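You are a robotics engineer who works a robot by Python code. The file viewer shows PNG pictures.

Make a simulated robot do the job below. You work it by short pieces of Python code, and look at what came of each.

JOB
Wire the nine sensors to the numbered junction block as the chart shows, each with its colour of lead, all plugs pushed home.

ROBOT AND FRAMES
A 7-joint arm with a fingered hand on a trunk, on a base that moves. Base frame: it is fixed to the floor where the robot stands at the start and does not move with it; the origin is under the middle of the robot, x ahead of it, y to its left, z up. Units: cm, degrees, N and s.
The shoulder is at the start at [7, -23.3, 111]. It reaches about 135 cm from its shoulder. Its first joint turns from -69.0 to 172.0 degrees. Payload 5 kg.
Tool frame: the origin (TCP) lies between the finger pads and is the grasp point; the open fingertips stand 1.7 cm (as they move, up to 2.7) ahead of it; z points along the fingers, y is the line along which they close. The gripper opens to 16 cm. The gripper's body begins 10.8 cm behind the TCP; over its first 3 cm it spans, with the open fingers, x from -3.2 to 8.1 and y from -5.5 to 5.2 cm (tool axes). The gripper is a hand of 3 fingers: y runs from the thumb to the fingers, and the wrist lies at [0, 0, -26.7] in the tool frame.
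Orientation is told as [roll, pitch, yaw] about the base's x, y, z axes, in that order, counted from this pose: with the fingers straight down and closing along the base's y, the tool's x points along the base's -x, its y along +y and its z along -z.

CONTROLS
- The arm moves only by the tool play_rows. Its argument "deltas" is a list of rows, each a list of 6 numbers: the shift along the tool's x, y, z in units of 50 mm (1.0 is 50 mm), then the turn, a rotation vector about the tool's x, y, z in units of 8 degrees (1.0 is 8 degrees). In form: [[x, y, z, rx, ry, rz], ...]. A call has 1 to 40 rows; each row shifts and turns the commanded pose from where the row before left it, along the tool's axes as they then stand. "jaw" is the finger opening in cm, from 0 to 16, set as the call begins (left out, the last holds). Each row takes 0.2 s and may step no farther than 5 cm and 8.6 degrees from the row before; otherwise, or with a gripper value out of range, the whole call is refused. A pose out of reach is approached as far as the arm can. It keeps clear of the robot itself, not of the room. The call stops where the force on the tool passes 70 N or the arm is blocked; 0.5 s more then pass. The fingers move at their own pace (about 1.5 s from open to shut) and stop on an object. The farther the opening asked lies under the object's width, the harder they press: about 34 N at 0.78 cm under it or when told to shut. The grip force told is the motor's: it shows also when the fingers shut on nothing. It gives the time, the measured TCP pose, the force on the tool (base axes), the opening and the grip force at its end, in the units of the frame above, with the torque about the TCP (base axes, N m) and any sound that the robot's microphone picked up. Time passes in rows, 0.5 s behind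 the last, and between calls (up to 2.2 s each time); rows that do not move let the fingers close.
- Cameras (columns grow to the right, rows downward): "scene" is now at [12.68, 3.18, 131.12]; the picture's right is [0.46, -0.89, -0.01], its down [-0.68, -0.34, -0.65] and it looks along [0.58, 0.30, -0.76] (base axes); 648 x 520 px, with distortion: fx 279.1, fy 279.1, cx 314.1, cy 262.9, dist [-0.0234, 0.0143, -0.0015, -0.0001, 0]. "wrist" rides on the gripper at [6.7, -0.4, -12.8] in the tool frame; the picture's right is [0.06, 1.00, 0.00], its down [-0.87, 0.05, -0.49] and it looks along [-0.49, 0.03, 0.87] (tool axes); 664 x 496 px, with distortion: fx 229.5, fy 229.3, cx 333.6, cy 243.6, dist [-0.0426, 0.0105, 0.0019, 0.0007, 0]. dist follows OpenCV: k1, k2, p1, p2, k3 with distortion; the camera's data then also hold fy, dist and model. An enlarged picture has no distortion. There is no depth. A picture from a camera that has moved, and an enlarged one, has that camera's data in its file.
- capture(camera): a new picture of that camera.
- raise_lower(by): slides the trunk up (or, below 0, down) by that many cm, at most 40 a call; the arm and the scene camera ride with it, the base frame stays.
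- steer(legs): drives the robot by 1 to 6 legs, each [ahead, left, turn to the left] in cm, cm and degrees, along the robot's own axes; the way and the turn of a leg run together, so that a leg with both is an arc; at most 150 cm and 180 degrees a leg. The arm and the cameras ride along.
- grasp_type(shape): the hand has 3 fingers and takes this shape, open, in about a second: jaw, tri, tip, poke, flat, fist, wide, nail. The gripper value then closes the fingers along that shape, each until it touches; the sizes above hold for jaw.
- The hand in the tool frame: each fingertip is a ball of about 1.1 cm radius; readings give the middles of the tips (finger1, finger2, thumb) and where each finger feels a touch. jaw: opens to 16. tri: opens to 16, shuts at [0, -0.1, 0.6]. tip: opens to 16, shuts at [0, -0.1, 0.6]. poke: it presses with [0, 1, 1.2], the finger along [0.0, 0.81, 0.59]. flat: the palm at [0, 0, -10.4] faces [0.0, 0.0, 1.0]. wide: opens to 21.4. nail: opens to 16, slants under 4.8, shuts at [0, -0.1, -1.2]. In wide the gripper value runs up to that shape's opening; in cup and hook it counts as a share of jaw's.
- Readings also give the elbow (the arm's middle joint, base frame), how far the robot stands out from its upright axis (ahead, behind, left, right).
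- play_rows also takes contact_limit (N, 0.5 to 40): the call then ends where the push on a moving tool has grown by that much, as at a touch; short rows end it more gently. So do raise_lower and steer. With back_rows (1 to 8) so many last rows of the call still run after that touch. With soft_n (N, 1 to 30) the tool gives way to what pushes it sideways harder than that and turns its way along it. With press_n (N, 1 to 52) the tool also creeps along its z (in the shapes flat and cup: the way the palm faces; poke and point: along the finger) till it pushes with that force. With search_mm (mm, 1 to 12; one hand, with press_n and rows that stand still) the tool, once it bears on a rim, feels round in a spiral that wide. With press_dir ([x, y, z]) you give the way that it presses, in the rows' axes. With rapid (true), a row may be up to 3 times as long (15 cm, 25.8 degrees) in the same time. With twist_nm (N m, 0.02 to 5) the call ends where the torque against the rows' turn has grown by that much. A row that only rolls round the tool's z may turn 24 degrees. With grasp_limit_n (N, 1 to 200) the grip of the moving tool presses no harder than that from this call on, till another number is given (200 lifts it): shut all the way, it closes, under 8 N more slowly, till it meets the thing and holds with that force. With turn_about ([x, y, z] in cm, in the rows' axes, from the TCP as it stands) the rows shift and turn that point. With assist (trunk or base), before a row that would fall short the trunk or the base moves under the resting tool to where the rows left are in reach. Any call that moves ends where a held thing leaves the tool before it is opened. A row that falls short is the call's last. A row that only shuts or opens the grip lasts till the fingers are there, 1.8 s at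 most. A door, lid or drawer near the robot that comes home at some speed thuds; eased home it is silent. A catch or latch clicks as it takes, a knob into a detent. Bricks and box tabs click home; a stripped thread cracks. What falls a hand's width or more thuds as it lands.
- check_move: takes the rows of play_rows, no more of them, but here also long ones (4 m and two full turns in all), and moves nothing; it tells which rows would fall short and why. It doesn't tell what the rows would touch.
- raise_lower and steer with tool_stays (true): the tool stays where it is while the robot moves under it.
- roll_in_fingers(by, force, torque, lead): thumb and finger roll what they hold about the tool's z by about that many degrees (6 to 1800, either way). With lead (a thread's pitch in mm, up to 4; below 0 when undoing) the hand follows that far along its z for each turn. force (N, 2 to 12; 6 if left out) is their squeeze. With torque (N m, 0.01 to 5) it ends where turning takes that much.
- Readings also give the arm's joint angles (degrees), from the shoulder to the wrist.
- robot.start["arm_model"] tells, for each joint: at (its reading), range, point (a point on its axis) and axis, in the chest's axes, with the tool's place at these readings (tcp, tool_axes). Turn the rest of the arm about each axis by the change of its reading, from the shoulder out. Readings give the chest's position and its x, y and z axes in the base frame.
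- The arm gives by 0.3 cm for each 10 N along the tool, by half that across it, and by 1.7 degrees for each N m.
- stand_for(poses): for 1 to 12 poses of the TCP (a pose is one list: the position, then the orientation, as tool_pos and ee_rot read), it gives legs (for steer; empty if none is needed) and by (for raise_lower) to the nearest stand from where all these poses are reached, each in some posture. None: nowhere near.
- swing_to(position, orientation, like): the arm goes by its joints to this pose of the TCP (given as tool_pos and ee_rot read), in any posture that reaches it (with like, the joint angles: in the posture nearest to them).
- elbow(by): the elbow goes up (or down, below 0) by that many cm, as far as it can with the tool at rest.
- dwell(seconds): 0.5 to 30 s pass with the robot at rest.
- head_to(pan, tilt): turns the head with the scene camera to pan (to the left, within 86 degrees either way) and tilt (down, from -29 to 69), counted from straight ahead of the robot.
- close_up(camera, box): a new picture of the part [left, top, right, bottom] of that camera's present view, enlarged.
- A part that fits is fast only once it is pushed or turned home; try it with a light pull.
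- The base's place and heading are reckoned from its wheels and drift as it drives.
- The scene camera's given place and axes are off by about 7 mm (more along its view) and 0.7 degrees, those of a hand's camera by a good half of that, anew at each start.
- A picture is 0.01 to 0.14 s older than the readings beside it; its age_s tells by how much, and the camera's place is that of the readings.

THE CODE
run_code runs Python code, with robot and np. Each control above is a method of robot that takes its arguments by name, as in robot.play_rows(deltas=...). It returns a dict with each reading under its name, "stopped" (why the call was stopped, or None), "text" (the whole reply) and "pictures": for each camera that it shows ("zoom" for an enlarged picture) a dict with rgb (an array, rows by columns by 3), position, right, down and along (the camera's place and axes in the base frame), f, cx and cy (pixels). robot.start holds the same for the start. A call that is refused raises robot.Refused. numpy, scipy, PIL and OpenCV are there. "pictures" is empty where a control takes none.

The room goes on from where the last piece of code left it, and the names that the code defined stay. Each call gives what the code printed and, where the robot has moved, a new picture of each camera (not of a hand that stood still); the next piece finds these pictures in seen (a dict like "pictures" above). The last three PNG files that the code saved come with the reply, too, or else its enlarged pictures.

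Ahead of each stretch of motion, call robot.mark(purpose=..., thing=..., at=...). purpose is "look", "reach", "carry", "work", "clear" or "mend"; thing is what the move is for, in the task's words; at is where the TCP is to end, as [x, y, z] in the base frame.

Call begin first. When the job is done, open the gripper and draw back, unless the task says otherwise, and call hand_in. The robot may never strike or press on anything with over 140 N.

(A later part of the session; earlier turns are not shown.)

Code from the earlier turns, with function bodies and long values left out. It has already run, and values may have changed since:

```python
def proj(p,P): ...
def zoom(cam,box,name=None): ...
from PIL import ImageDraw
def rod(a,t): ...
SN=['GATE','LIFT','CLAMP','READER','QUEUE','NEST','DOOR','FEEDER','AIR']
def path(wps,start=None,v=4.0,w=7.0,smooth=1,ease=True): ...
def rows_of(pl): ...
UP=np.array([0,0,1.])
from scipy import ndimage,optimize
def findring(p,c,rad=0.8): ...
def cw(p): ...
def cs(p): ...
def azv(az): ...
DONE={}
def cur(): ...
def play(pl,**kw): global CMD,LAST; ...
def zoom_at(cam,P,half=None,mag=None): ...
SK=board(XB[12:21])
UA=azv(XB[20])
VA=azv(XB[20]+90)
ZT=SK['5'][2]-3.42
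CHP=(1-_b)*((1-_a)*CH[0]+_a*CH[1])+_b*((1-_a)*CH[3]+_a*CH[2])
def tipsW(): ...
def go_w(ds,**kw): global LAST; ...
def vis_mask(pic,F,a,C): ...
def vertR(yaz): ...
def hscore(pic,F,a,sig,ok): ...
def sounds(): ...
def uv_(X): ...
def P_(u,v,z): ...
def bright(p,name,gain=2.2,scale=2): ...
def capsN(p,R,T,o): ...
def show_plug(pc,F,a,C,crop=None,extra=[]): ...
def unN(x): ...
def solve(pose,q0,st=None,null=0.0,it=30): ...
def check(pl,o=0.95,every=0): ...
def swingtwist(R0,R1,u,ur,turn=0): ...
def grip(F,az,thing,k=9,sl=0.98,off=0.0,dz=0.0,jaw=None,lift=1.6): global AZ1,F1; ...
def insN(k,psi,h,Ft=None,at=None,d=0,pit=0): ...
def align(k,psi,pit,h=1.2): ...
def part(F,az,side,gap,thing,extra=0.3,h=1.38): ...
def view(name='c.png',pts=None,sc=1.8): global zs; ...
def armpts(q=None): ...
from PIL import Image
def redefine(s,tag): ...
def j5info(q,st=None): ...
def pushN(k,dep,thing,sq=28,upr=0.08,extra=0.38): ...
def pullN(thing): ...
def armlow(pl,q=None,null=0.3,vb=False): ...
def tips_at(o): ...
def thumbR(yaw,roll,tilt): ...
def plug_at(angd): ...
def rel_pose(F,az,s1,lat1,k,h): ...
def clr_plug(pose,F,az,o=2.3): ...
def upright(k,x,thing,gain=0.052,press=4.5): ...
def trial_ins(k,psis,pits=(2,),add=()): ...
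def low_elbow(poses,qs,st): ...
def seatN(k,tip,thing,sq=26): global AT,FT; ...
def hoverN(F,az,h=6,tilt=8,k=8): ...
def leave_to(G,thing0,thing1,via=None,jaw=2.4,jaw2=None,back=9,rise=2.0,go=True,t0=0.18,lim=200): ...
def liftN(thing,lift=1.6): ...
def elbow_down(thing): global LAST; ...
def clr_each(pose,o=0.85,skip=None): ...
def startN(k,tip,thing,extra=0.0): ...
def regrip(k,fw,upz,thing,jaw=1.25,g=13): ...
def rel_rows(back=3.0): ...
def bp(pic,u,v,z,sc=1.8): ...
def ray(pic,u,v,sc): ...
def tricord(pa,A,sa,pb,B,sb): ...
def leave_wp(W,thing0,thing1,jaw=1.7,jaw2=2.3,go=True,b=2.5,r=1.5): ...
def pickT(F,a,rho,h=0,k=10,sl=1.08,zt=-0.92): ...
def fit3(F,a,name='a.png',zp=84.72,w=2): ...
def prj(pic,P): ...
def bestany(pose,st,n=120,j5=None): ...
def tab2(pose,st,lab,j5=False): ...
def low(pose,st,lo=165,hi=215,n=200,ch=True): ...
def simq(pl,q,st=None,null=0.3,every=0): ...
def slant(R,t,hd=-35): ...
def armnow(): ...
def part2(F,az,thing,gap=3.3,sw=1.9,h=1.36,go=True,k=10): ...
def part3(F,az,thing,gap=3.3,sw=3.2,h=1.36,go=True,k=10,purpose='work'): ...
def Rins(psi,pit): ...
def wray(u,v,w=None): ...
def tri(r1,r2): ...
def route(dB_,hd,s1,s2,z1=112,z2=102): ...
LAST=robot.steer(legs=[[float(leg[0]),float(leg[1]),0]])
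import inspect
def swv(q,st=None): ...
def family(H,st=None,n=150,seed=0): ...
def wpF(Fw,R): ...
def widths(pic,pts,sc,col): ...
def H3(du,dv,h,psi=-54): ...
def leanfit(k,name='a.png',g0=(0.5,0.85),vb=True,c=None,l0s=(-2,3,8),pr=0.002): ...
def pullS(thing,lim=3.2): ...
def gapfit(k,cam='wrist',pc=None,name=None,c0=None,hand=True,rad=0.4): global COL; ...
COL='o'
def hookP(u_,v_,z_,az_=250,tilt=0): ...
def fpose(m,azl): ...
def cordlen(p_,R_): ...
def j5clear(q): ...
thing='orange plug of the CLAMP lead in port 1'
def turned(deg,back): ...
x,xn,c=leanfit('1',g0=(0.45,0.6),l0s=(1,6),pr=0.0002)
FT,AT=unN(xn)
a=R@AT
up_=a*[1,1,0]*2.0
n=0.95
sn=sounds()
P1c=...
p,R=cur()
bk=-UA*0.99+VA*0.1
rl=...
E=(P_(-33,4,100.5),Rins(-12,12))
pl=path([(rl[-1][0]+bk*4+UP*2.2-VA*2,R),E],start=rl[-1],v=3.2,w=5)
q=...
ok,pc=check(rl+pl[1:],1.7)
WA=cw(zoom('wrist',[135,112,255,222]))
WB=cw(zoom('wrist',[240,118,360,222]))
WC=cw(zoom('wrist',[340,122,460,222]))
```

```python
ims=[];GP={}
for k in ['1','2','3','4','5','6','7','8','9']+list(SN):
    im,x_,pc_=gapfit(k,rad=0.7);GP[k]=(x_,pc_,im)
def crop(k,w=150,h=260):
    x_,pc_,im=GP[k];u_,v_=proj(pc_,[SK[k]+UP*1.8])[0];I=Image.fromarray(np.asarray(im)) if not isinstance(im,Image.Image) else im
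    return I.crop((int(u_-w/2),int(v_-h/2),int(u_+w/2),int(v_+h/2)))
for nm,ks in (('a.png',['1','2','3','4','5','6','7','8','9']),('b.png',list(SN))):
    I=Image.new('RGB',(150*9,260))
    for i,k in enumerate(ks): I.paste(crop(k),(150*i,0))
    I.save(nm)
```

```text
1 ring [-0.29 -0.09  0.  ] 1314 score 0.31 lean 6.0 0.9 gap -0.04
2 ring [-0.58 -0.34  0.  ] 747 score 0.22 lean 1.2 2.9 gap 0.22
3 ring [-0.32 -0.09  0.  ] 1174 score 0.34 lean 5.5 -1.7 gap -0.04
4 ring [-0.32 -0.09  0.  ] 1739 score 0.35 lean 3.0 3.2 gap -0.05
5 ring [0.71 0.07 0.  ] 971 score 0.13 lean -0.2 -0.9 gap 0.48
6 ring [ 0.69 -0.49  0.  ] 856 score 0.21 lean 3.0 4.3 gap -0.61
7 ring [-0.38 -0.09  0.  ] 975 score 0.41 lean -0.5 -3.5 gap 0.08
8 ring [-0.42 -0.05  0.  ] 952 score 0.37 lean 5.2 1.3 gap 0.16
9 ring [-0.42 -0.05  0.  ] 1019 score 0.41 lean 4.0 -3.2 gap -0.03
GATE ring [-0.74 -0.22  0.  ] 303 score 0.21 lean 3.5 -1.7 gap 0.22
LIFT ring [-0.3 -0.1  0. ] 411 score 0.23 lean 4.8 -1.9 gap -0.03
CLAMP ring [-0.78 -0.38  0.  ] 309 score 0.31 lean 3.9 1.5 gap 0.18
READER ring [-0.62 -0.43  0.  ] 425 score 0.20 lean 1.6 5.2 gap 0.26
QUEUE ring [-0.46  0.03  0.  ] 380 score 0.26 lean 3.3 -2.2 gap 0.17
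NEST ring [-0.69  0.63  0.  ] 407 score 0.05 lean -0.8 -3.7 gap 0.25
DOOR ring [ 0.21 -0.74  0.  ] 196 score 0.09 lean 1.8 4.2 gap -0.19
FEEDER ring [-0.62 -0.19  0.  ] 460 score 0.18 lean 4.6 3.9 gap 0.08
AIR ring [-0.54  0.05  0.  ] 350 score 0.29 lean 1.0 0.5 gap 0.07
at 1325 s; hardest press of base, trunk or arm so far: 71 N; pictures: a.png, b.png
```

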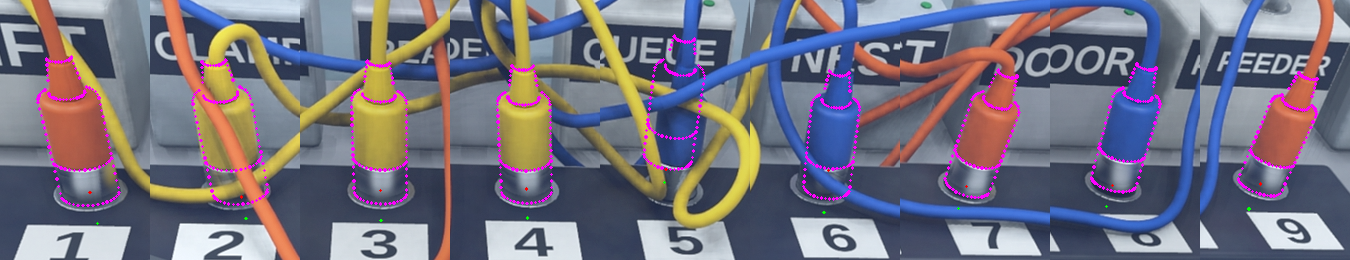

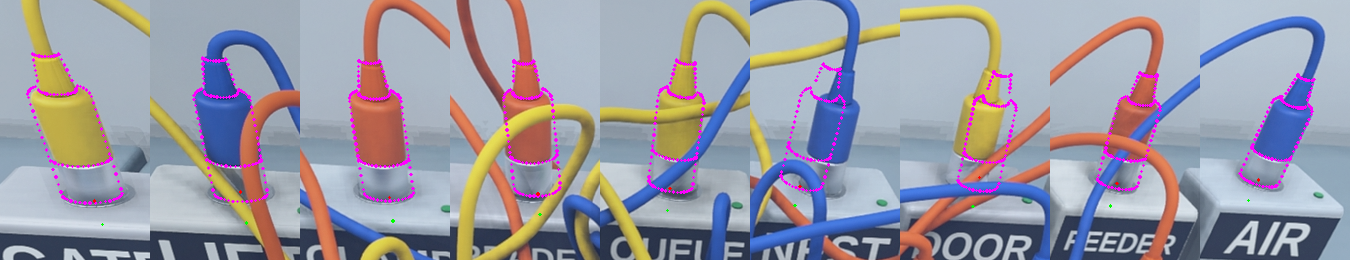

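```python
def gap2(k,pc,c):
    global COL
    col0=COL;COL=DONE[k]
    p,R=cur();C=capsN(p,R,np.array(LAST['fingertips']),2.0)
    def world(x):
        e=UP+UA*np.tan(np.radians(x[0]))+VA*np.tan(np.radians(x[1]));e/=np.linalg.norm(e);return c+e*x[2]+VA*x[3],-e
    s_=np.array([16,16,1.,1.]);res=[]
    for g in (0.0,0.25):
        x=np.array([0,0,g,0])
        for sig in (0.08,0.05,0.03):
            ok=vis_mask(pc,*world(x),C);f=lambda y:-hscore(pc,*world(x+y*s_),sig,ok)+0.0003*((x+y*s_)[:2]**2).sum()+0.5*(x[3]+y[3])**2
            so=optimize.minimize(f,np.zeros(4),method='Nelder-Mead',options=dict(initial_simplex=np.vstack([np.zeros(4),np.eye(4)*sig]),xatol=3e-3,fatol=1e-4,maxfev=250));x=x+so.x*s_
        res.append((-so.fun,x))
    s,x=max(res,key=lambda r:r[0]);im=show_plug(pc,*world(x),C,extra=[c]);COL=col0
    return s,x,im
KS9=['1','2','3','4','5','6','7','8','9'];SCP={}
for k in KS9+list(SN): SCP[k]=cs(zoom_at('scene',[SK[k]-UP*0.8,SK[k]+UP*4.6],mag=12))
for k in ('1','3','4','7','8','9'): 
    r=findring(SCP[k],SK[k]+[-0.3,-0.1,0],0.4);print(k,'scene ring',(r[0]-SK[k]).round(2),int(r[2]))
for k in KS9+list(SN):
    v_=uv_(SK[k])[1];c=SK[k]+np.array([-0.355+0.0036*v_,-0.075,0])
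    s,x_,im=gap2(k,GP[k][1],c);GP[k]=(x_,GP[k][1],im)
    s2_,x2_,im2=gap2(k,SCP[k],SK[k]+np.array([-0.33,-0.14,0]))
    print('%-7s wrist: score %.2f lean %5.1f %5.1f gap %5.2f | scene: score %.2f lean %5.1f %5.1f gap %5.2f'%(k,s,*x_[:3],s2_,*x2_[:3]))
for nm,ks in (('a.png',KS9),('b.png',list(SN))):
    I=Image.new('RGB',(150*9,260))
    for i,k in enumerate(ks): I.paste(crop(k),(150*i,0))
    I.save(nm)
zc=cs(zoom_at('scene',[SK['6']+UP*5,SK['6']-UA*3,SK['9']-UA*3,SK['9']+UP*5],mag=12));bright(zc,'c.png',1.3,1.8)
```

```text
1 scene ring [-0.32 -0.13  0.  ] 1362
3 scene ring [-0.36 -0.14  0.  ] 1076
4 scene ring [-0.34 -0.14  0.  ] 850
7 scene ring [-0.36 -0.14  0.  ] 939
8 scene ring [-0.38 -0.12  0.  ] 1372
9 scene ring [-0.36 -0.13  0.  ] 1178
1       wrist: score 0.32 lean   6.8   1.6 gap -0.05 | scene: score 0.41 lean   4.6  -0.9 gap -0.01
2       wrist: score 0.33 lean   1.0   0.1 gap  0.06 | scene: score 0.34 lean  -1.3   0.6 gap  0.13
3       wrist: score 0.35 lean   6.3  -1.5 gap -0.05 | scene: score 0.37 lean   4.4  -2.7 gap -0.06
4       wrist: score 0.37 lean   3.8   2.7 gap -0.05 | scene: score 0.40 lean  -0.9   3.4 gap  0.02
5       wrist: score 0.17 lean  -1.5   0.1 gap  0.24 | scene: score 0.21 lean  -1.0   0.7 gap  0.28
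6       wrist: score 0.31 lean   2.5  -1.2 gap -0.02 | scene: score 0.32 lean  -1.2   0.4 gap  0.04
7       wrist: score 0.42 lean  -0.5  -3.4 gap  0.09 | scene: score 0.33 lean  -2.1  -2.3 gap  0.09
8       wrist: score 0.38 lean   6.1   0.2 gap  0.14 | scene: score 0.32 lean  -1.7   4.8 gap  0.37
9       wrist: score 0.42 lean   5.2  -4.3 gap -0.05 | scene: score 0.39 lean   3.2  -2.3 gap -0.07
GATE    wrist: score 0.30 lean   2.0   0.5 gap  0.03 | scene: score 0.40 lean   6.3  -0.9 gap -0.14
LIFT    wrist: score 0.26 lean   4.8  -0.9 gap -0.04 | scene: score 0.33 lean  -8.7  -0.2 gap  0.43
CLAMP   wrist: score 0.38 lean   1.9  -1.4 gap  0.01 | scene: score 0.40 lean  -6.3   0.0 gap  0.23
READER  wrist: score 0.35 lean   2.0   0.5 gap  0.09 | scene: score 0.38 lean  -2.2   0.9 gap  0.20
QUEUE   wrist: score 0.30 lean   2.2   0.2 gap  0.15 | scene: score 0.28 lean   0.6   1.3 gap  0.18
NEST    wrist: score 0.33 lean   3.4  -2.9 gap  0.00 | scene: score 0.31 lean  -8.3   2.8 gap  0.41
DOOR    wrist: score 0.37 lean   3.6   2.3 gap  0.09 | scene: score 0.32 lean  -2.5   4.8 gap  0.26
FEEDER  wrist: score 0.24 lean   2.8   1.0 gap  0.03 | scene: score 0.28 lean   2.7   0.9 gap -0.01
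AIR     wrist: score 0.29 lean   0.9   0.4 gap  0.04 | scene: score 0.34 lean  -6.3   6.5 gap  0.26
at 1325 s; hardest press of base, trunk or arm so far: 71 N; pictures: a.png, b.png, c.png
```

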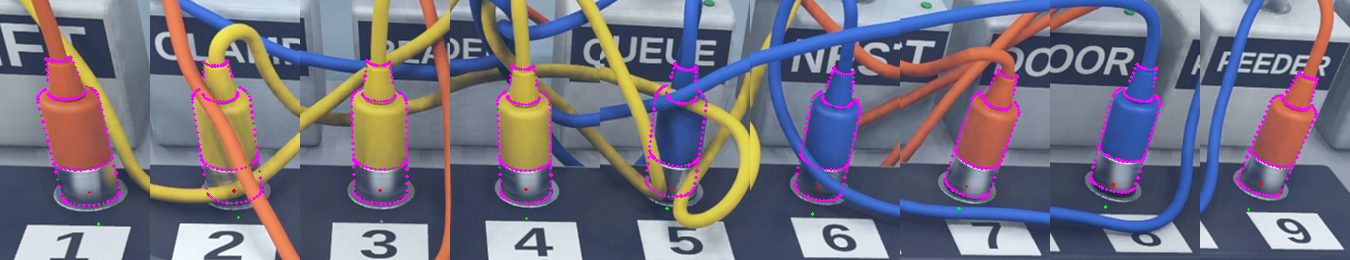

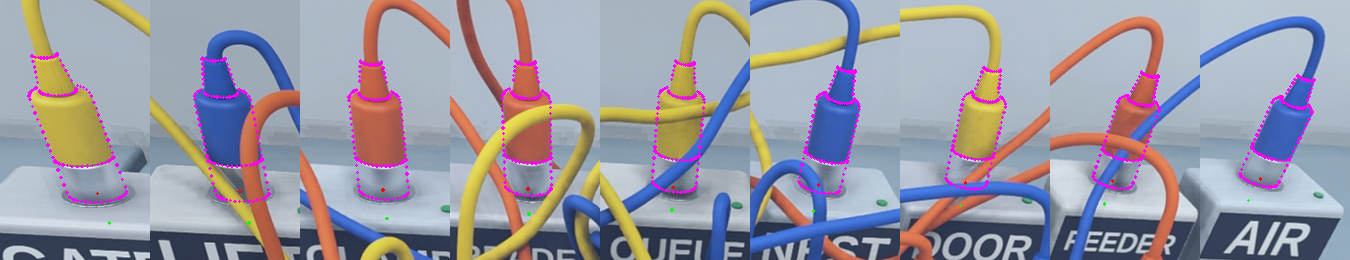

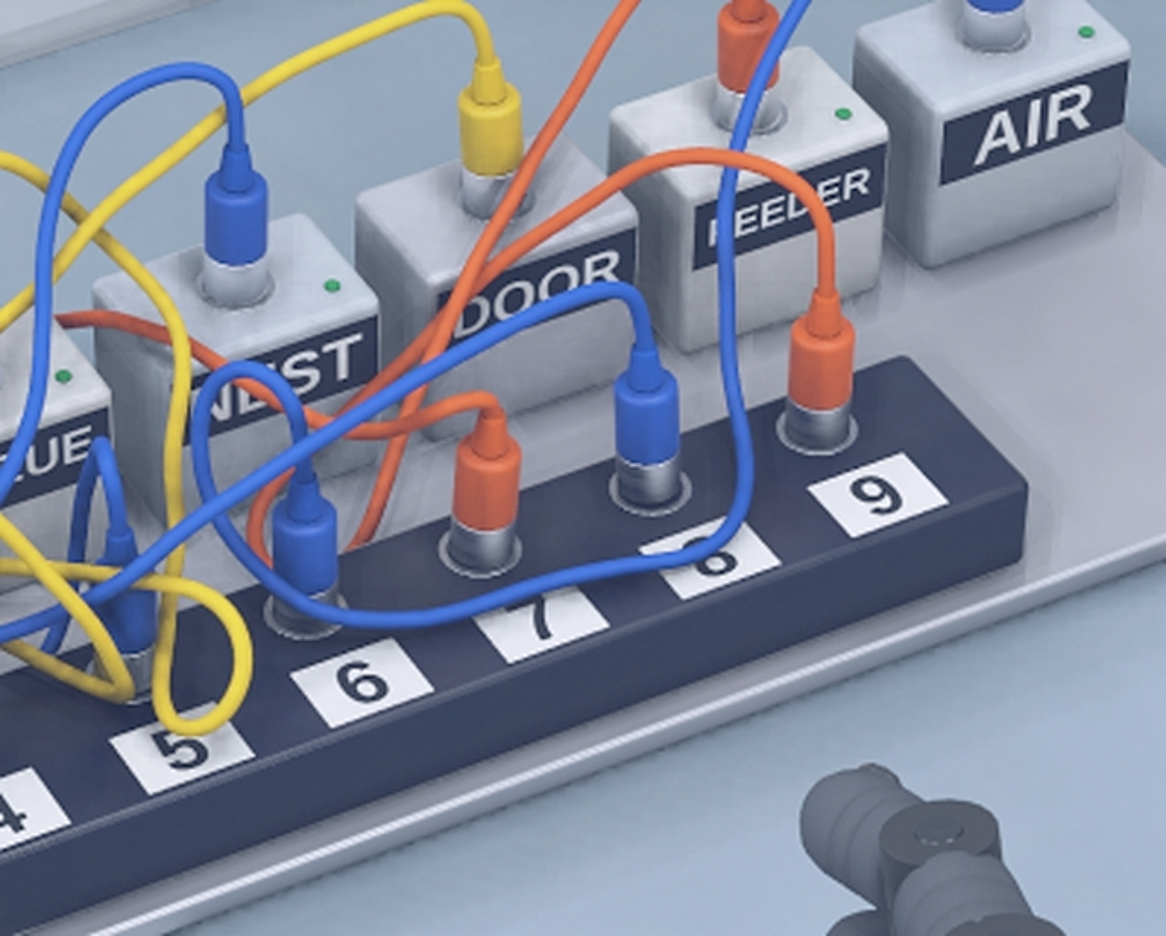

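```python
def gapJ(k,pw,cw_,ps,cs_):
    global COL
    col0=COL;COL=DONE[k]
    p,R=cur();C=capsN(p,R,np.array(LAST['fingertips']),2.0)
    def world(x,c):
        e=UP+UA*np.tan(np.radians(x[0]))+VA*np.tan(np.radians(x[1]));e/=np.linalg.norm(e);return c+e*x[2]+(e-UP)*0.4,-e
    s_=np.array([16,16,1.]);res=[]
    for g in (0.0,0.25):
      for l in (-2,3):
        x=np.array([l,0,g])
        for sig in (0.07,0.04):
            ok1=vis_mask(pw,*world(x,cw_),C);ok2=vis_mask(ps,*world(x,cs_),C)
            f=lambda y:-hscore(pw,*world(x+y*s_,cw_),sig,ok1)-hscore(ps,*world(x+y*s_,cs_),sig*1.3,ok2)+0.0003*((x+y*s_)[:2]**2).sum()
            so=optimize.minimize(f,np.zeros(3),method='Nelder-Mead',options=dict(initial_simplex=np.vstack([np.zeros(3),np.eye(3)*sig]),xatol=3e-3,fatol=1e-4,maxfev=200));x=x+so.x*s_
        res.append((-so.fun,x))
    COL=col0;return max(res,key=lambda r:r[0])
GJ={}
for k in KS9+list(SN):
    v_=uv_(SK[k])[1];s,x_=gapJ(k,GP[k][1],SK[k]+np.array([-0.355+0.0036*v_,-0.075,0]),SCP[k],SK[k]+np.array([-0.355,-0.135,0]));GJ[k]=x_
    print('%-7s score %.2f lean %5.1f %5.1f gap %5.2f'%(k,s,*x_))
for nm,ks in (('a.png',KS9),('b.png',list(SN))):
    I=Image.new('RGB',(300*5,300*2))
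    for i,k in enumerate(ks):
        pc=GP[k][1];v_=uv_(SK[k])[1];u_,w_=proj(pc,[SK[k]+np.array([-0.355+0.0036*v_,-0.075,0.5])])[0]
        im=Image.fromarray((255*(pc['rgb']/255.)**0.8).astype('uint8')).crop((int(u_-45),int(w_-45),int(u_+45),int(w_+45))).resize((300,300),Image.LANCZOS);ImageDraw.Draw(im).text((5,5),k,fill=(255,0,255));I.paste(im,(300*(i%5),300*(i//5)))
    I.save(nm)
```

```text
1       score 0.76 lean   2.7  -0.4 gap  0.04
2       score 0.78 lean   0.4  -0.3 gap  0.09
3       score 0.83 lean   2.6  -2.0 gap  0.00
4       score 0.88 lean   0.7   2.4 gap  0.00
5       score 0.46 lean  -0.2   0.9 gap  0.25
6       score 0.74 lean   0.5  -0.2 gap  0.01
7       score 0.87 lean  -2.1  -2.5 gap  0.14
8       score 0.83 lean   2.3   2.6 gap  0.22
9       score 0.91 lean   4.1  -2.9 gap -0.06
GATE    score 0.81 lean   0.7  -0.3 gap  0.05
LIFT    score 0.61 lean   1.2  -3.0 gap  0.06
CLAMP   score 0.83 lean  -0.4  -2.0 gap  0.05
READER  score 0.78 lean   1.2   0.2 gap  0.10
QUEUE   score 0.69 lean   3.5  -0.4 gap  0.12
NEST    score 0.75 lean   2.5  -2.5 gap  0.02
DOOR    score 0.73 lean   1.5   2.9 gap  0.12
FEEDER  score 0.64 lean   0.8   2.1 gap  0.05
AIR     score 0.73 lean   1.4   1.0 gap  0.00
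at 1325 s; hardest press of base, trunk or arm so far: 71 N; pictures: a.png, b.png
```

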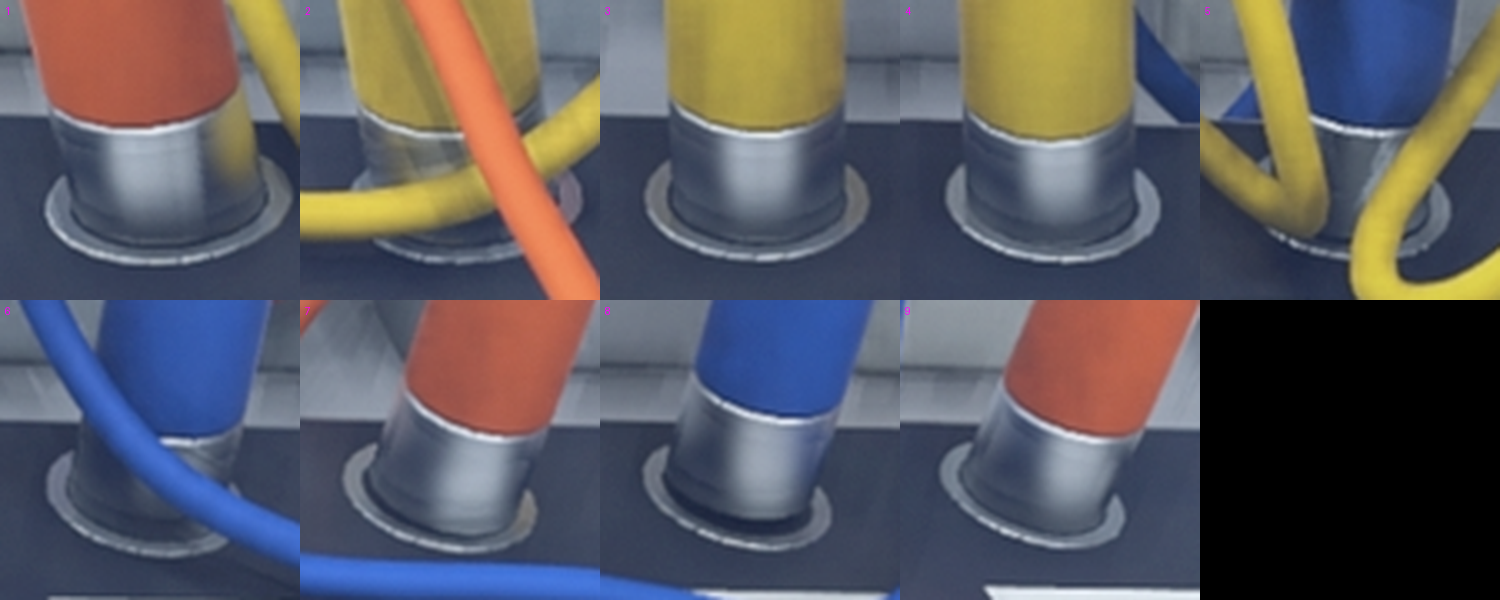

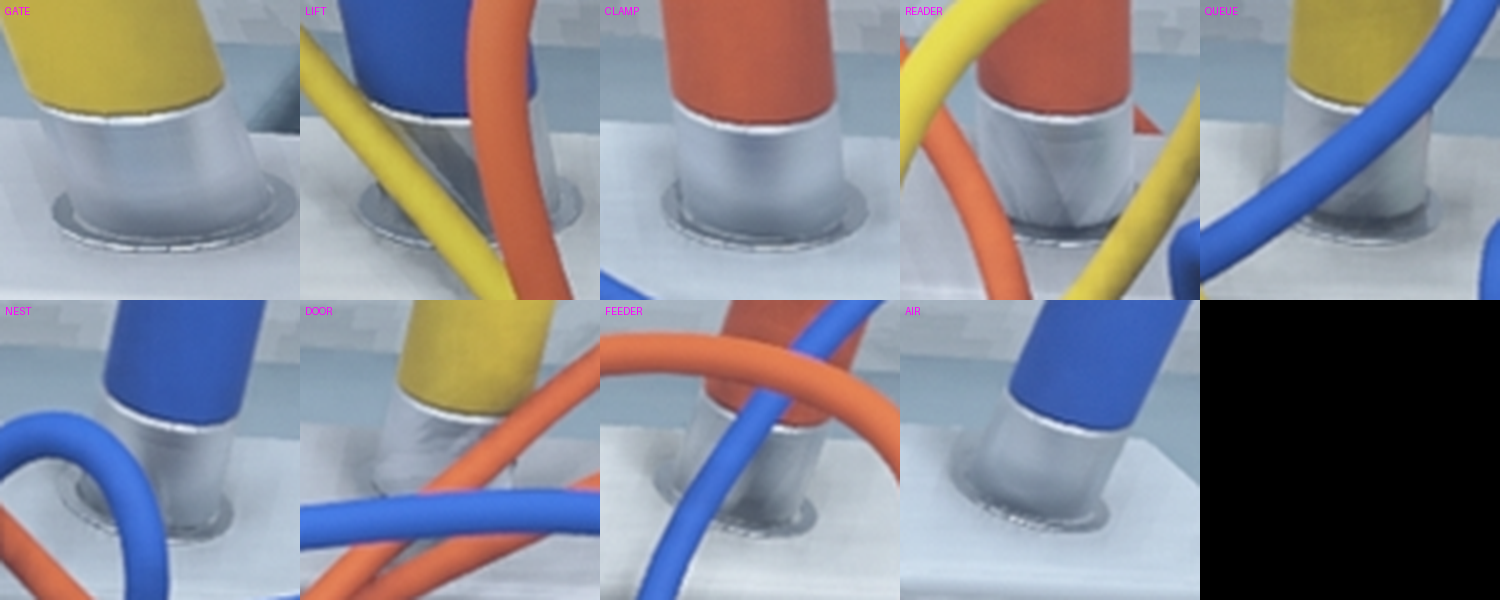

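```python
TH=np.array([0.03,-8.23,0.5]);FG=[np.array([1.5,8.0,0.65]),np.array([-1.5,8.0,0.65])]
DWX=np.array([-0.36,-0.08,0])
def thumbR(side=0,tilt=32):
    R=vertR(7+side);R1=rod(R[:,0],np.radians(tilt))@R
    return R1 if (R1@TH)[2]<(R1@FG[0])[2] else rod(R[:,0],np.radians(-tilt))@R
def thumbP(c,rad,h,side=0,tilt=32):
    R=thumbR(side,tilt);return np.array(c)-azv(7+side)*rad+UP*h-R@TH,R
H=thumbP(SK['8']+DWX,4.2,7.0)
print([(uv_(H[0]+H[1]@t),round((H[0]+H[1]@t)[2],1)) for t in [TH]+FG],H[0])
q0=LAST['joint angles']
for W in ([(P_(-27,0,103),Rins(0,40)),H],[(P_(-26,-1,103),Rins(-10,45)),H],[H],[(P_(-28,0,103),Rins(-10,50)),(P_(-19,-7,102),thumbR(-45,22)),H]):
    pl=path(W,v=3.5,w=7.5);q=simq(pl,q0);print('   ',len(pl),'min tip z',min(min((p_+R_@t)[2] for t in [TH]+FG) for p_,R_ in pl))
    for k in ('8','5','QUEUE'):
        q=simq(path([thumbP(SK[k]+DWX,1.4,3.8)],start=pl[-1],v=2),q)
```

```text
[(array([-13.2, -13.5]), np.float64(94.4)), (array([  0.7, -12.1]), np.float64(102.9)), (array([  0.7, -15.1]), np.float64(102.9))] [53.04 32.6  99.19]
margin 26(j7) chart 16.2 err 0.0 q [ 31.  55. -17.  65. -56. -31.  73.] sw 120
    18 min tip z 94.40075225334274
margin 28(j5) chart 16.2 err 0.0 q [ 35.  52. -21.  58. -52. -29.  68.] sw 121
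margin 28(j5) chart 16.2 err 0.0 q [ 35.  48. -24.  68. -53. -38.  78.] sw 122
margin 29(j5) chart 16.2 err 0.0 q [ 47.  43. -28.  52. -51. -36.  69.] sw 127
margin 25(j5) chart 16.2 err 0.0 q [ 29.  51.  -8.  65. -58. -36.  68.] sw 128
    19 min tip z 94.40075225334274
margin 26(j5) chart 16.2 err 0.0 q [ 33.  49. -12.  57. -53. -34.  62.] sw 129
margin 26(j5) chart 16.2 err 0.0 q [ 32.  44. -15.  68. -54. -43.  72.] sw 130
margin 27(j5) chart 16.2 err 0.0 q [ 45.  41. -20.  52. -51. -41.  64.] sw 134
margin 28(j4) chart 16.2 err 0.0 q [ 33.  57. -22.  66. -55. -28.  76.] sw 116
    16 min tip z 94.03497533832096
margin 29(j5) chart 16.2 err 0.0 q [ 36.  54. -26.  58. -51. -27.  71.] sw 117
margin 30(j5) chart 16.2 err 0.0 q [ 36.  50. -28.  68. -52. -36.  80.] sw 118
margin 30(j5) chart 16.2 err 0.0 q [ 48.  44. -32.  52. -51. -34.  72.] sw 123
margin 0(j5) chart 16.2 err 1.3 q [ 44.  64. -49.  67. -48. -18.  88.] sw 97
    21 min tip z 94.40075225334274
margin 36(j5) chart 16.2 err 0.0 q [ 46.  60. -51.  59. -46. -16.  83.] sw 98
margin 36(j5) chart 16.2 err 0.0 q [ 46.  56. -51.  69. -47. -27.  92.] sw 101
margin 35(j5) chart 16.2 err 0.0 q [ 56.  48. -53.  53. -49. -24.  84.] sw 107
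at 1325 s; hardest press of base, trunk or arm so far: 71 N; pictures: none, as the robot has not moved
```

```python
W=[(P_(-26,-1,103),Rins(-10,45)),H];pl=path(W,v=3.5,w=7.5);q=simq(pl,q0,every=3);print(j5info(q))
for p_,R_ in pl[::2]: print([(uv_(p_+R_@t).tolist(),round(float((p_+R_@t)[2]),1)) for t in [TH]+FG])
print(robot.check_move(deltas=rows_of(pl))['text'].split('\n')[0]); print(CHP.min(0),CHP.max(0))
```

```text
0 [ 24.  47. 101.] [-22.  21.   7. 116.  20. -27. 104.] sw 137 elb [-51.  33. 104.] [81.2, 53.9, 49.1, 38.5] e0.0
   3 [ 28.  44. 102.] [-15.  29.  14. 117.  -7. -53. 125.] sw 135 elb [-42.  28. 106.] [72.5, 47.7, 45.5, 34.7] e0.0
   6 [ 34.  42. 103.] [  1.  28.  26. 108. -58. -63. 144.] sw 152 elb [-29.  34. 105.] [61.8, 38.9, 38.7, 29.6] e0.0
   9 [ 39.  39. 102.] [  5.  35.  22.  98. -59. -55. 126.] sw 146 elb [-24.  29. 109.] [58.0, 33.1, 32.5, 24.9] e0.0
   12 [ 44.  37. 101.] [ 10.  43.  14.  88. -59. -47. 107.] sw 139 elb [-19.  25. 115.] [55.4, 27.7, 26.7, 20.8] e0.0
   15 [ 49.  35. 100.] [ 19.  49.   3.  76. -59. -40.  87.] sw 132 elb [-14.  23. 121.] [53.2, 23.5, 22.0, 17.7] e0.0
   18 [53. 33. 99.] [ 29.  51.  -8.  65. -58. -36.  68.] sw 128 elb [ -9.  24. 125.] [51.3, 21.1, 19.3, 16.2] e0.0
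margin 25(j5) chart 16.2 err 0.0 q [ 29.  51.  -8.  65. -58. -36.  68.] sw 128
(array([ 33.8,  25.1, 127.1]), 49, array([ 39. ,  30.9, 121.8]), 61)
[([-31.4, 11.9], 99.8), ([-33.9, -3.9], 102.5), ([-34.7, -4.0], 99.6)]
[([-29.2, 10.3], 100.5), ([-31.1, -5.7], 103.1), ([-32.3, -5.7], 100.4)]
[([-26.3, 8.1], 101.6), ([-27.3, -8.0], 103.8), ([-29.2, -8.0], 101.5)]
[([-24.3, 6.0], 101.2), ([-23.0, -9.9], 104.3), ([-25.2, -10.2], 102.3)]
[([-22.9, 3.6], 99.4), ([-18.2, -11.1], 104.7), ([-20.3, -12.1], 102.9)]
[([-21.4, 0.7], 97.9), ([-13.5, -11.8], 104.9), ([-15.4, -13.5], 103.3)]
[([-19.7, -2.7], 96.5), ([-9.2, -12.1], 104.8), ([-10.7, -14.4], 103.6)]
[([-17.7, -6.5], 95.5), ([-5.2, -12.2], 104.3), ([-6.3, -14.9], 103.6)]
[([-15.3, -10.5], 94.7), ([-1.7, -12.1], 103.6), ([-2.2, -15.1], 103.3)]
[([-13.2, -13.5], 94.4), ([0.7, -12.1], 102.9), ([0.7, -15.1], 102.9)]
every row is in reach
[ 25.6 -27.3  84. ] [ 46.4  15.9 109.8]
at 1325 s; hardest press of base, trunk or arm so far: 71 N; pictures: scene, wrist
```

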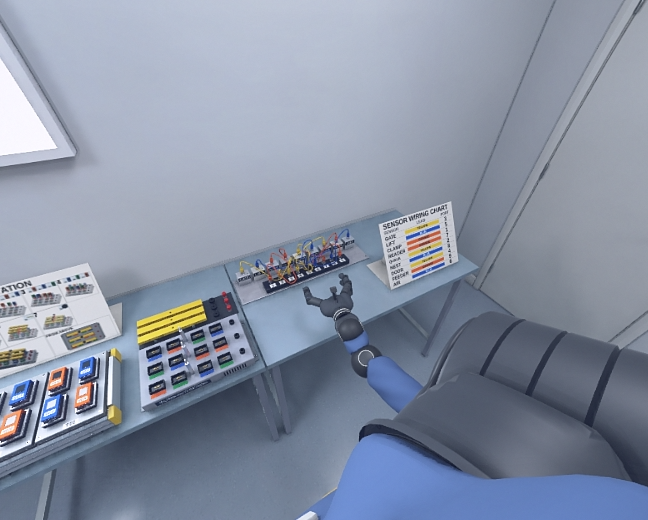

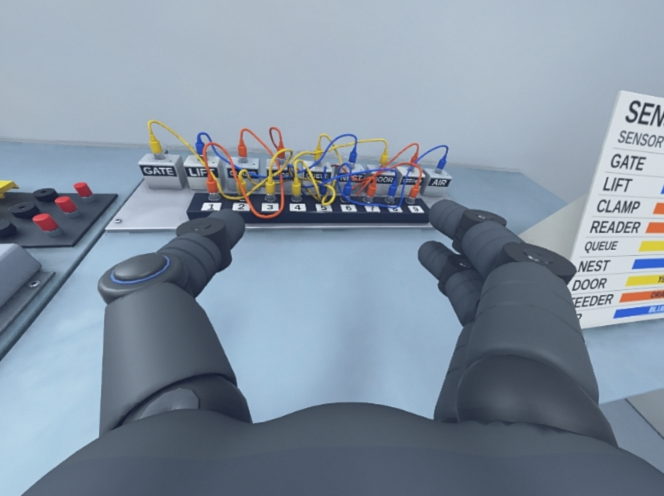

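```python
zch=robot.close_up(camera='scene',box=[365,195,475,295])['pictures']['zoom'];Image.fromarray(zch['rgb']).resize((972,780),Image.LANCZOS).save('c.png')
robot.mark(purpose='reach',thing='blue plug in port 8, to press it fully home',at=list(map(float,H[0])))
play(pl,jaw=14)
T=np.array(LAST['fingertips']);TH=T[2].copy()
Q8=cw(zoom_at('wrist',[SK['8']+DWX-UP*1,SK['8']+UP*8-UA*5,SK['6']+UP*6,SK['6']-UA*4],mag=3));bright(Q8,'b.png',1.3,1.7)
```

```text
t 1329.2 stop None pos [53.1  32.29 99.42] err [ 0.07 -0.31  0.23] ang 0.4 F [0.7, -0.2, -0.9] open 13.92 grip 0.0 q [28.8, 53.9, -12.2, 67.7, -57.3, -33.8, 71.7] elb [-9.18, 22.51, 126.54]
    torque: [0.01, 0.01, 0.03] | fingertips: [[1.49, 7.96, 0.64], [-1.54, 8.1, 0.61], [-0.08, -8.19, 0.55]] | joints allow a turn about the tool's z of: [350.0, -270.0] | hardest press of base, trunk or arm so far: 71 N | stops so far: 1
at 1329 s; hardest press of base, trunk or arm so far: 71 N; pictures: scene, wrist, c.png, b.png
```

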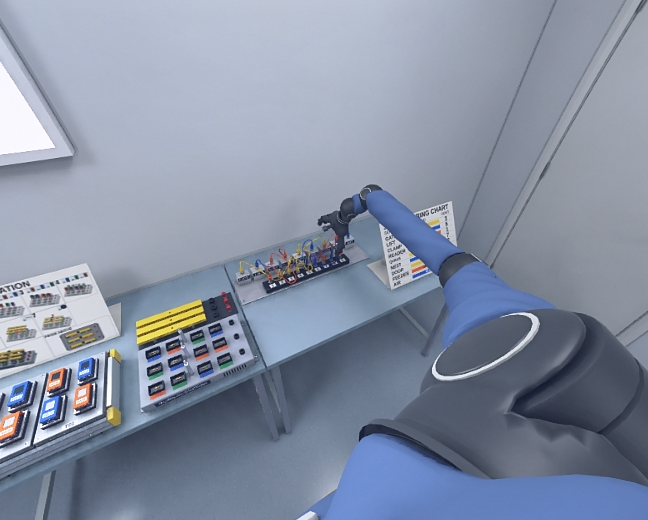

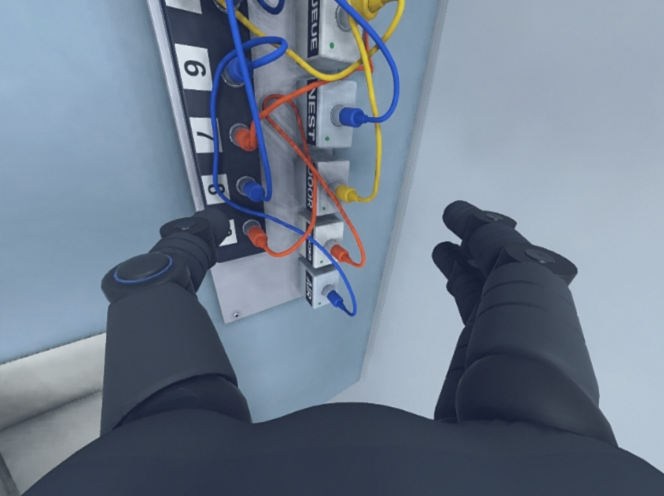

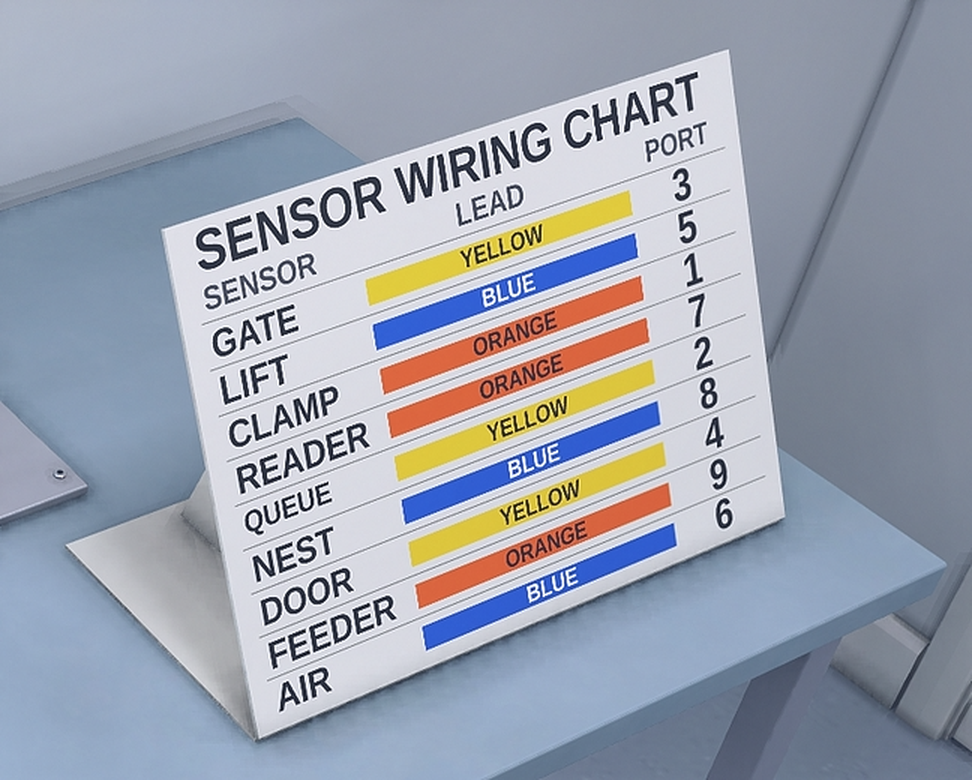

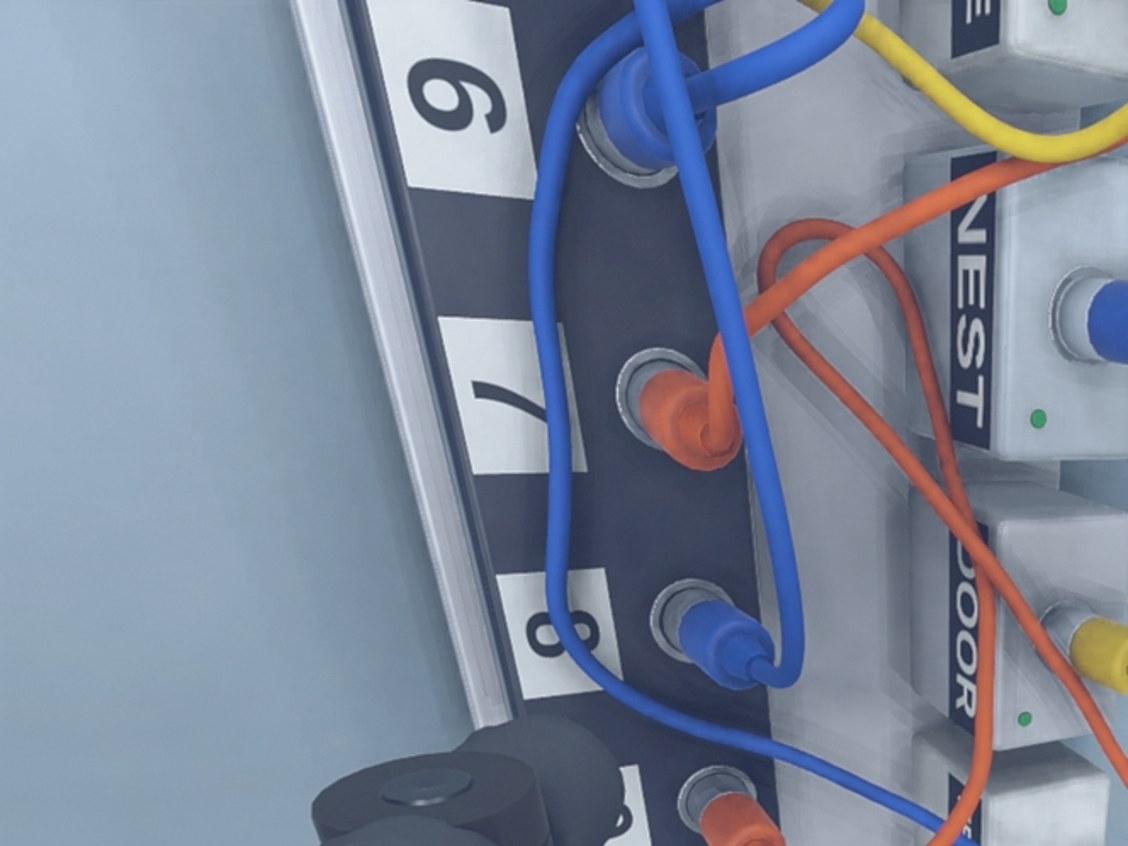

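```python
def plugW(k,c0=None,rad=0.45,name='a.png',c=None):
    pc=cw(zoom_at('wrist',[SK[k]+DWX-UP*0.8,SK[k]+DWX+UP*4.6],mag=6))
    sc=0
    if c is None: c,u,sc=findring(pc,SK[k]+DWX if c0 is None else c0,rad)[:3]
    s,x_,im=gap2(k,pc,c);print(k,'ring',(c-SK[k]).round(2),int(sc),'score %.2f lean %.1f %.1f gap %.2f dv %.2f'%(s,*x_))
    e=UP+UA*np.tan(np.radians(x_[0]))+VA*np.tan(np.radians(x_[1]));e/=np.linalg.norm(e)
    I=im if isinstance(im,Image.Image) else Image.fromarray(np.asarray(im));I=I.copy();D=ImageDraw.Draw(I)
    t=tipsW()[2];u_,v_=proj(pc,[t])[0];r_=1.12*pc['f']/((t-np.array(pc['position']))@np.array(pc['along']));D.ellipse([u_-r_,v_-r_,u_+r_,v_+r_],outline=(0,255,0))
    if name: I.save(name)
    return c,x_,c+e*(x_[2]+2.9)+VA*x_[3],I
c8,x8,sh8,I8=plugW('8');c7,x7,sh7,I7=plugW('7',name='b.png')
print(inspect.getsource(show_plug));print([ (n,globals()[n]) for n in ('PROF','PL_','PLUG') if n in globals()])
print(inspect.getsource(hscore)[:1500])
```

```text
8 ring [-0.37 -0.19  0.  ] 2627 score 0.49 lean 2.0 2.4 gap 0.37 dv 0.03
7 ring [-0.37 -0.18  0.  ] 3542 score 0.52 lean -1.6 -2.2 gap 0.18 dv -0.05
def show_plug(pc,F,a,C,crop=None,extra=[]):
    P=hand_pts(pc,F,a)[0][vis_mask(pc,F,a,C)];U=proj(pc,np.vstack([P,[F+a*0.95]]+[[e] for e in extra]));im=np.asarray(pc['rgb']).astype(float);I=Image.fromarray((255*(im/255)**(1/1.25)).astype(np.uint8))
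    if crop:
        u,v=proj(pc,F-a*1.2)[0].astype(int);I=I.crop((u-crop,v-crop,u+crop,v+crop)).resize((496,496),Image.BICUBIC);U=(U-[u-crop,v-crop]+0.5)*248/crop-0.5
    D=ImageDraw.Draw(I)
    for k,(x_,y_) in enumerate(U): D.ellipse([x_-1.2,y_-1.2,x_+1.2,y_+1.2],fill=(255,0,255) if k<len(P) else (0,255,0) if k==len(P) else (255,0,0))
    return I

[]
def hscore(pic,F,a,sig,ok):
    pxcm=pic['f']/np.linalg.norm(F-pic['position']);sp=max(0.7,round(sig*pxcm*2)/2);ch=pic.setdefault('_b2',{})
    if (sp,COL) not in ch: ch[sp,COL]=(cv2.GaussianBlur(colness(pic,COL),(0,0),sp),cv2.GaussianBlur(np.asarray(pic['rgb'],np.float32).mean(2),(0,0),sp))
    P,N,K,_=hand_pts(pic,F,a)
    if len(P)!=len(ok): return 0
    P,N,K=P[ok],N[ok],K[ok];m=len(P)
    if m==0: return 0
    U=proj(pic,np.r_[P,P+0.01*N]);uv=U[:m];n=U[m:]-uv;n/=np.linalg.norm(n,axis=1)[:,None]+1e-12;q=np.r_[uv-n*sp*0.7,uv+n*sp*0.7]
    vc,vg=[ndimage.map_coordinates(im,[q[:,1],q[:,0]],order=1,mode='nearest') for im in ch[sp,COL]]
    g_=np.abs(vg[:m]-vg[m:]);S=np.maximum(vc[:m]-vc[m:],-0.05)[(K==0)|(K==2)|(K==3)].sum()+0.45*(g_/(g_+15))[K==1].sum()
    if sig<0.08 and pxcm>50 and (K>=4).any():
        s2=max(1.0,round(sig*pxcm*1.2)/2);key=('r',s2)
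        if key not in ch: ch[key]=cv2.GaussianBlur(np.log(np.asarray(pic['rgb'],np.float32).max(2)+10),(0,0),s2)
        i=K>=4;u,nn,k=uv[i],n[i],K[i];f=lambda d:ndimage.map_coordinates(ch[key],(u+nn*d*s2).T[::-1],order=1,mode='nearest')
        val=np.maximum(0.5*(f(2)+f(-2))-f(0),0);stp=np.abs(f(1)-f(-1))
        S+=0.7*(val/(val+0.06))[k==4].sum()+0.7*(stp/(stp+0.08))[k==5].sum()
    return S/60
at 1329 s; hardest press of base, trunk or arm so far: 71 N; pictures: a.png, b.png
```

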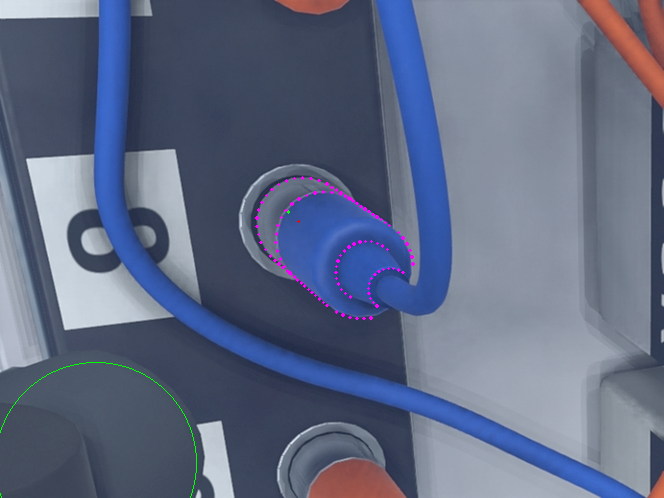

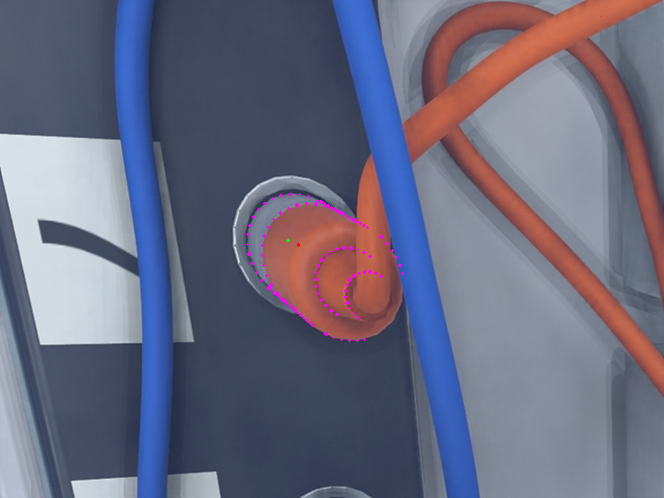

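```python
def pressT(k,sh,thing,side=0,rad=1.5,lim=12,pre=None,tilt=32,deep=0.95):
    R=thumbR(side,tilt);d=azv(7+side)
    def at(r_,h_): return (sh-d*r_+UP*h_-R@TH,R)
    W=(pre or [])+[at(rad+1.2,2.4),at(rad+0.12,1.45)]
    pl=path(W,v=1.6,w=5);pl2=[at(rad+0.12*max(0,1-i/3),1.45-(0.65+deep)*i/11) for i in range(12)]
    print(robot.check_move(deltas=rows_of(pl+pl2[1:]))['text'].split('\n')[0])
    robot.mark(purpose='reach',thing=thing,at=list(map(float,pl[-1][0])))
    play(pl,contact_limit=5)
    if LAST['stopped']: return False
    t=tipsW()[2]-sh;print('thumb rel. shoulder',np.round([t@d,t@np.cross(UP,d),t[2]],2))
    err=(t-(-d*(rad+0.12)+UP*1.45))*[1,1,0];pl2=[pl2[0]]+[(w[0]-err*min(1,(i+1)/3)*0.7,w[1]) for i,w in enumerate(pl2[1:])]
    robot.mark(purpose='work',thing=thing,at=list(map(float,at(rad,0.6)[0])))
    play(pl2,contact_limit=lim);t=tipsW()[2]-sh;print('thumb rel. shoulder',np.round([t@d,t@np.cross(UP,d),t[2]],2),LAST['fingertips'][2],sounds())
    return True
sh8=SK['8']+np.array([-0.37,-0.19,0])+UP*3.12+UA*0.11+VA*0.14
pressT('8',sh8,'blue plug in port 8, pressed fully home')
c8,x8,_,I8=plugW('8',c0=c8,rad=0.3)
zc=cs(zoom_at('scene',[SK['6']+UP*5,SK['6']-UA*3,SK['9']-UA*3,SK['9']+UP*5],mag=12));bright(zc,'c.png',1.3,1.8)
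```

```text
every row is in reach
t 1331.2 stop None pos [55.66 33.23 96.76] err [ 0.06  0.18 -0.02] ang 0.2 F [-0.6, 0.0, -0.6] open 13.92 grip 0.0 q [32.2, 51.1, -14.5, 61.5, -54.1, -33.7, 67.4] elb [-6.93, 25.13, 125.84]
    torque: [0.0, 0.02, 0.02] | fingertips: [[1.49, 7.96, 0.64], [-1.54, 8.1, 0.61], [-0.08, -8.19, 0.55]] | joints allow a turn about the tool's z of: [350.0, -280.0] | hardest press of base, trunk or arm so far: 71 N | stops so far: 1
thumb rel. shoulder [-1.54  0.16  1.43]
t 1333.9 stop None pos [55.65 33.28 95.19] err [-0.03  0.33  0.01] ang 0.2 F [-0.9, -0.2, 0.5] open 14.0 grip 0.1 q [32.0, 50.5, -15.1, 60.2, -52.6, -33.2, 66.0] elb [-7.11, 25.34, 125.09]
    torque: [-0.01, 0.02, -0.02] | fingertips: [[1.49, 7.96, 0.64], [-1.54, 8.1, 0.61], [-0.08, -8.19, 0.55]] | touch: [-, -, [-0.07, -7.31, 1.07]] | joints allow a turn about the tool's z of: [340.0, -300.0] | hardest press of base, trunk or arm so far: 71 N | stops so far: 1
thumb rel. shoulder [-1.55  0.22 -0.13] [-0.08, -8.19, 0.55] ['hardest press of base, trunk or arm so far: 71 N', 'stops so far: 1']
8 ring [-0.31 -0.02  0.  ] 1758 score 0.16 lean 3.6 2.0 gap 0.21 dv -0.02
at 1334 s; hardest press of base, trunk or arm so far: 71 N; pictures: scene, wrist, a.png, c.png
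```

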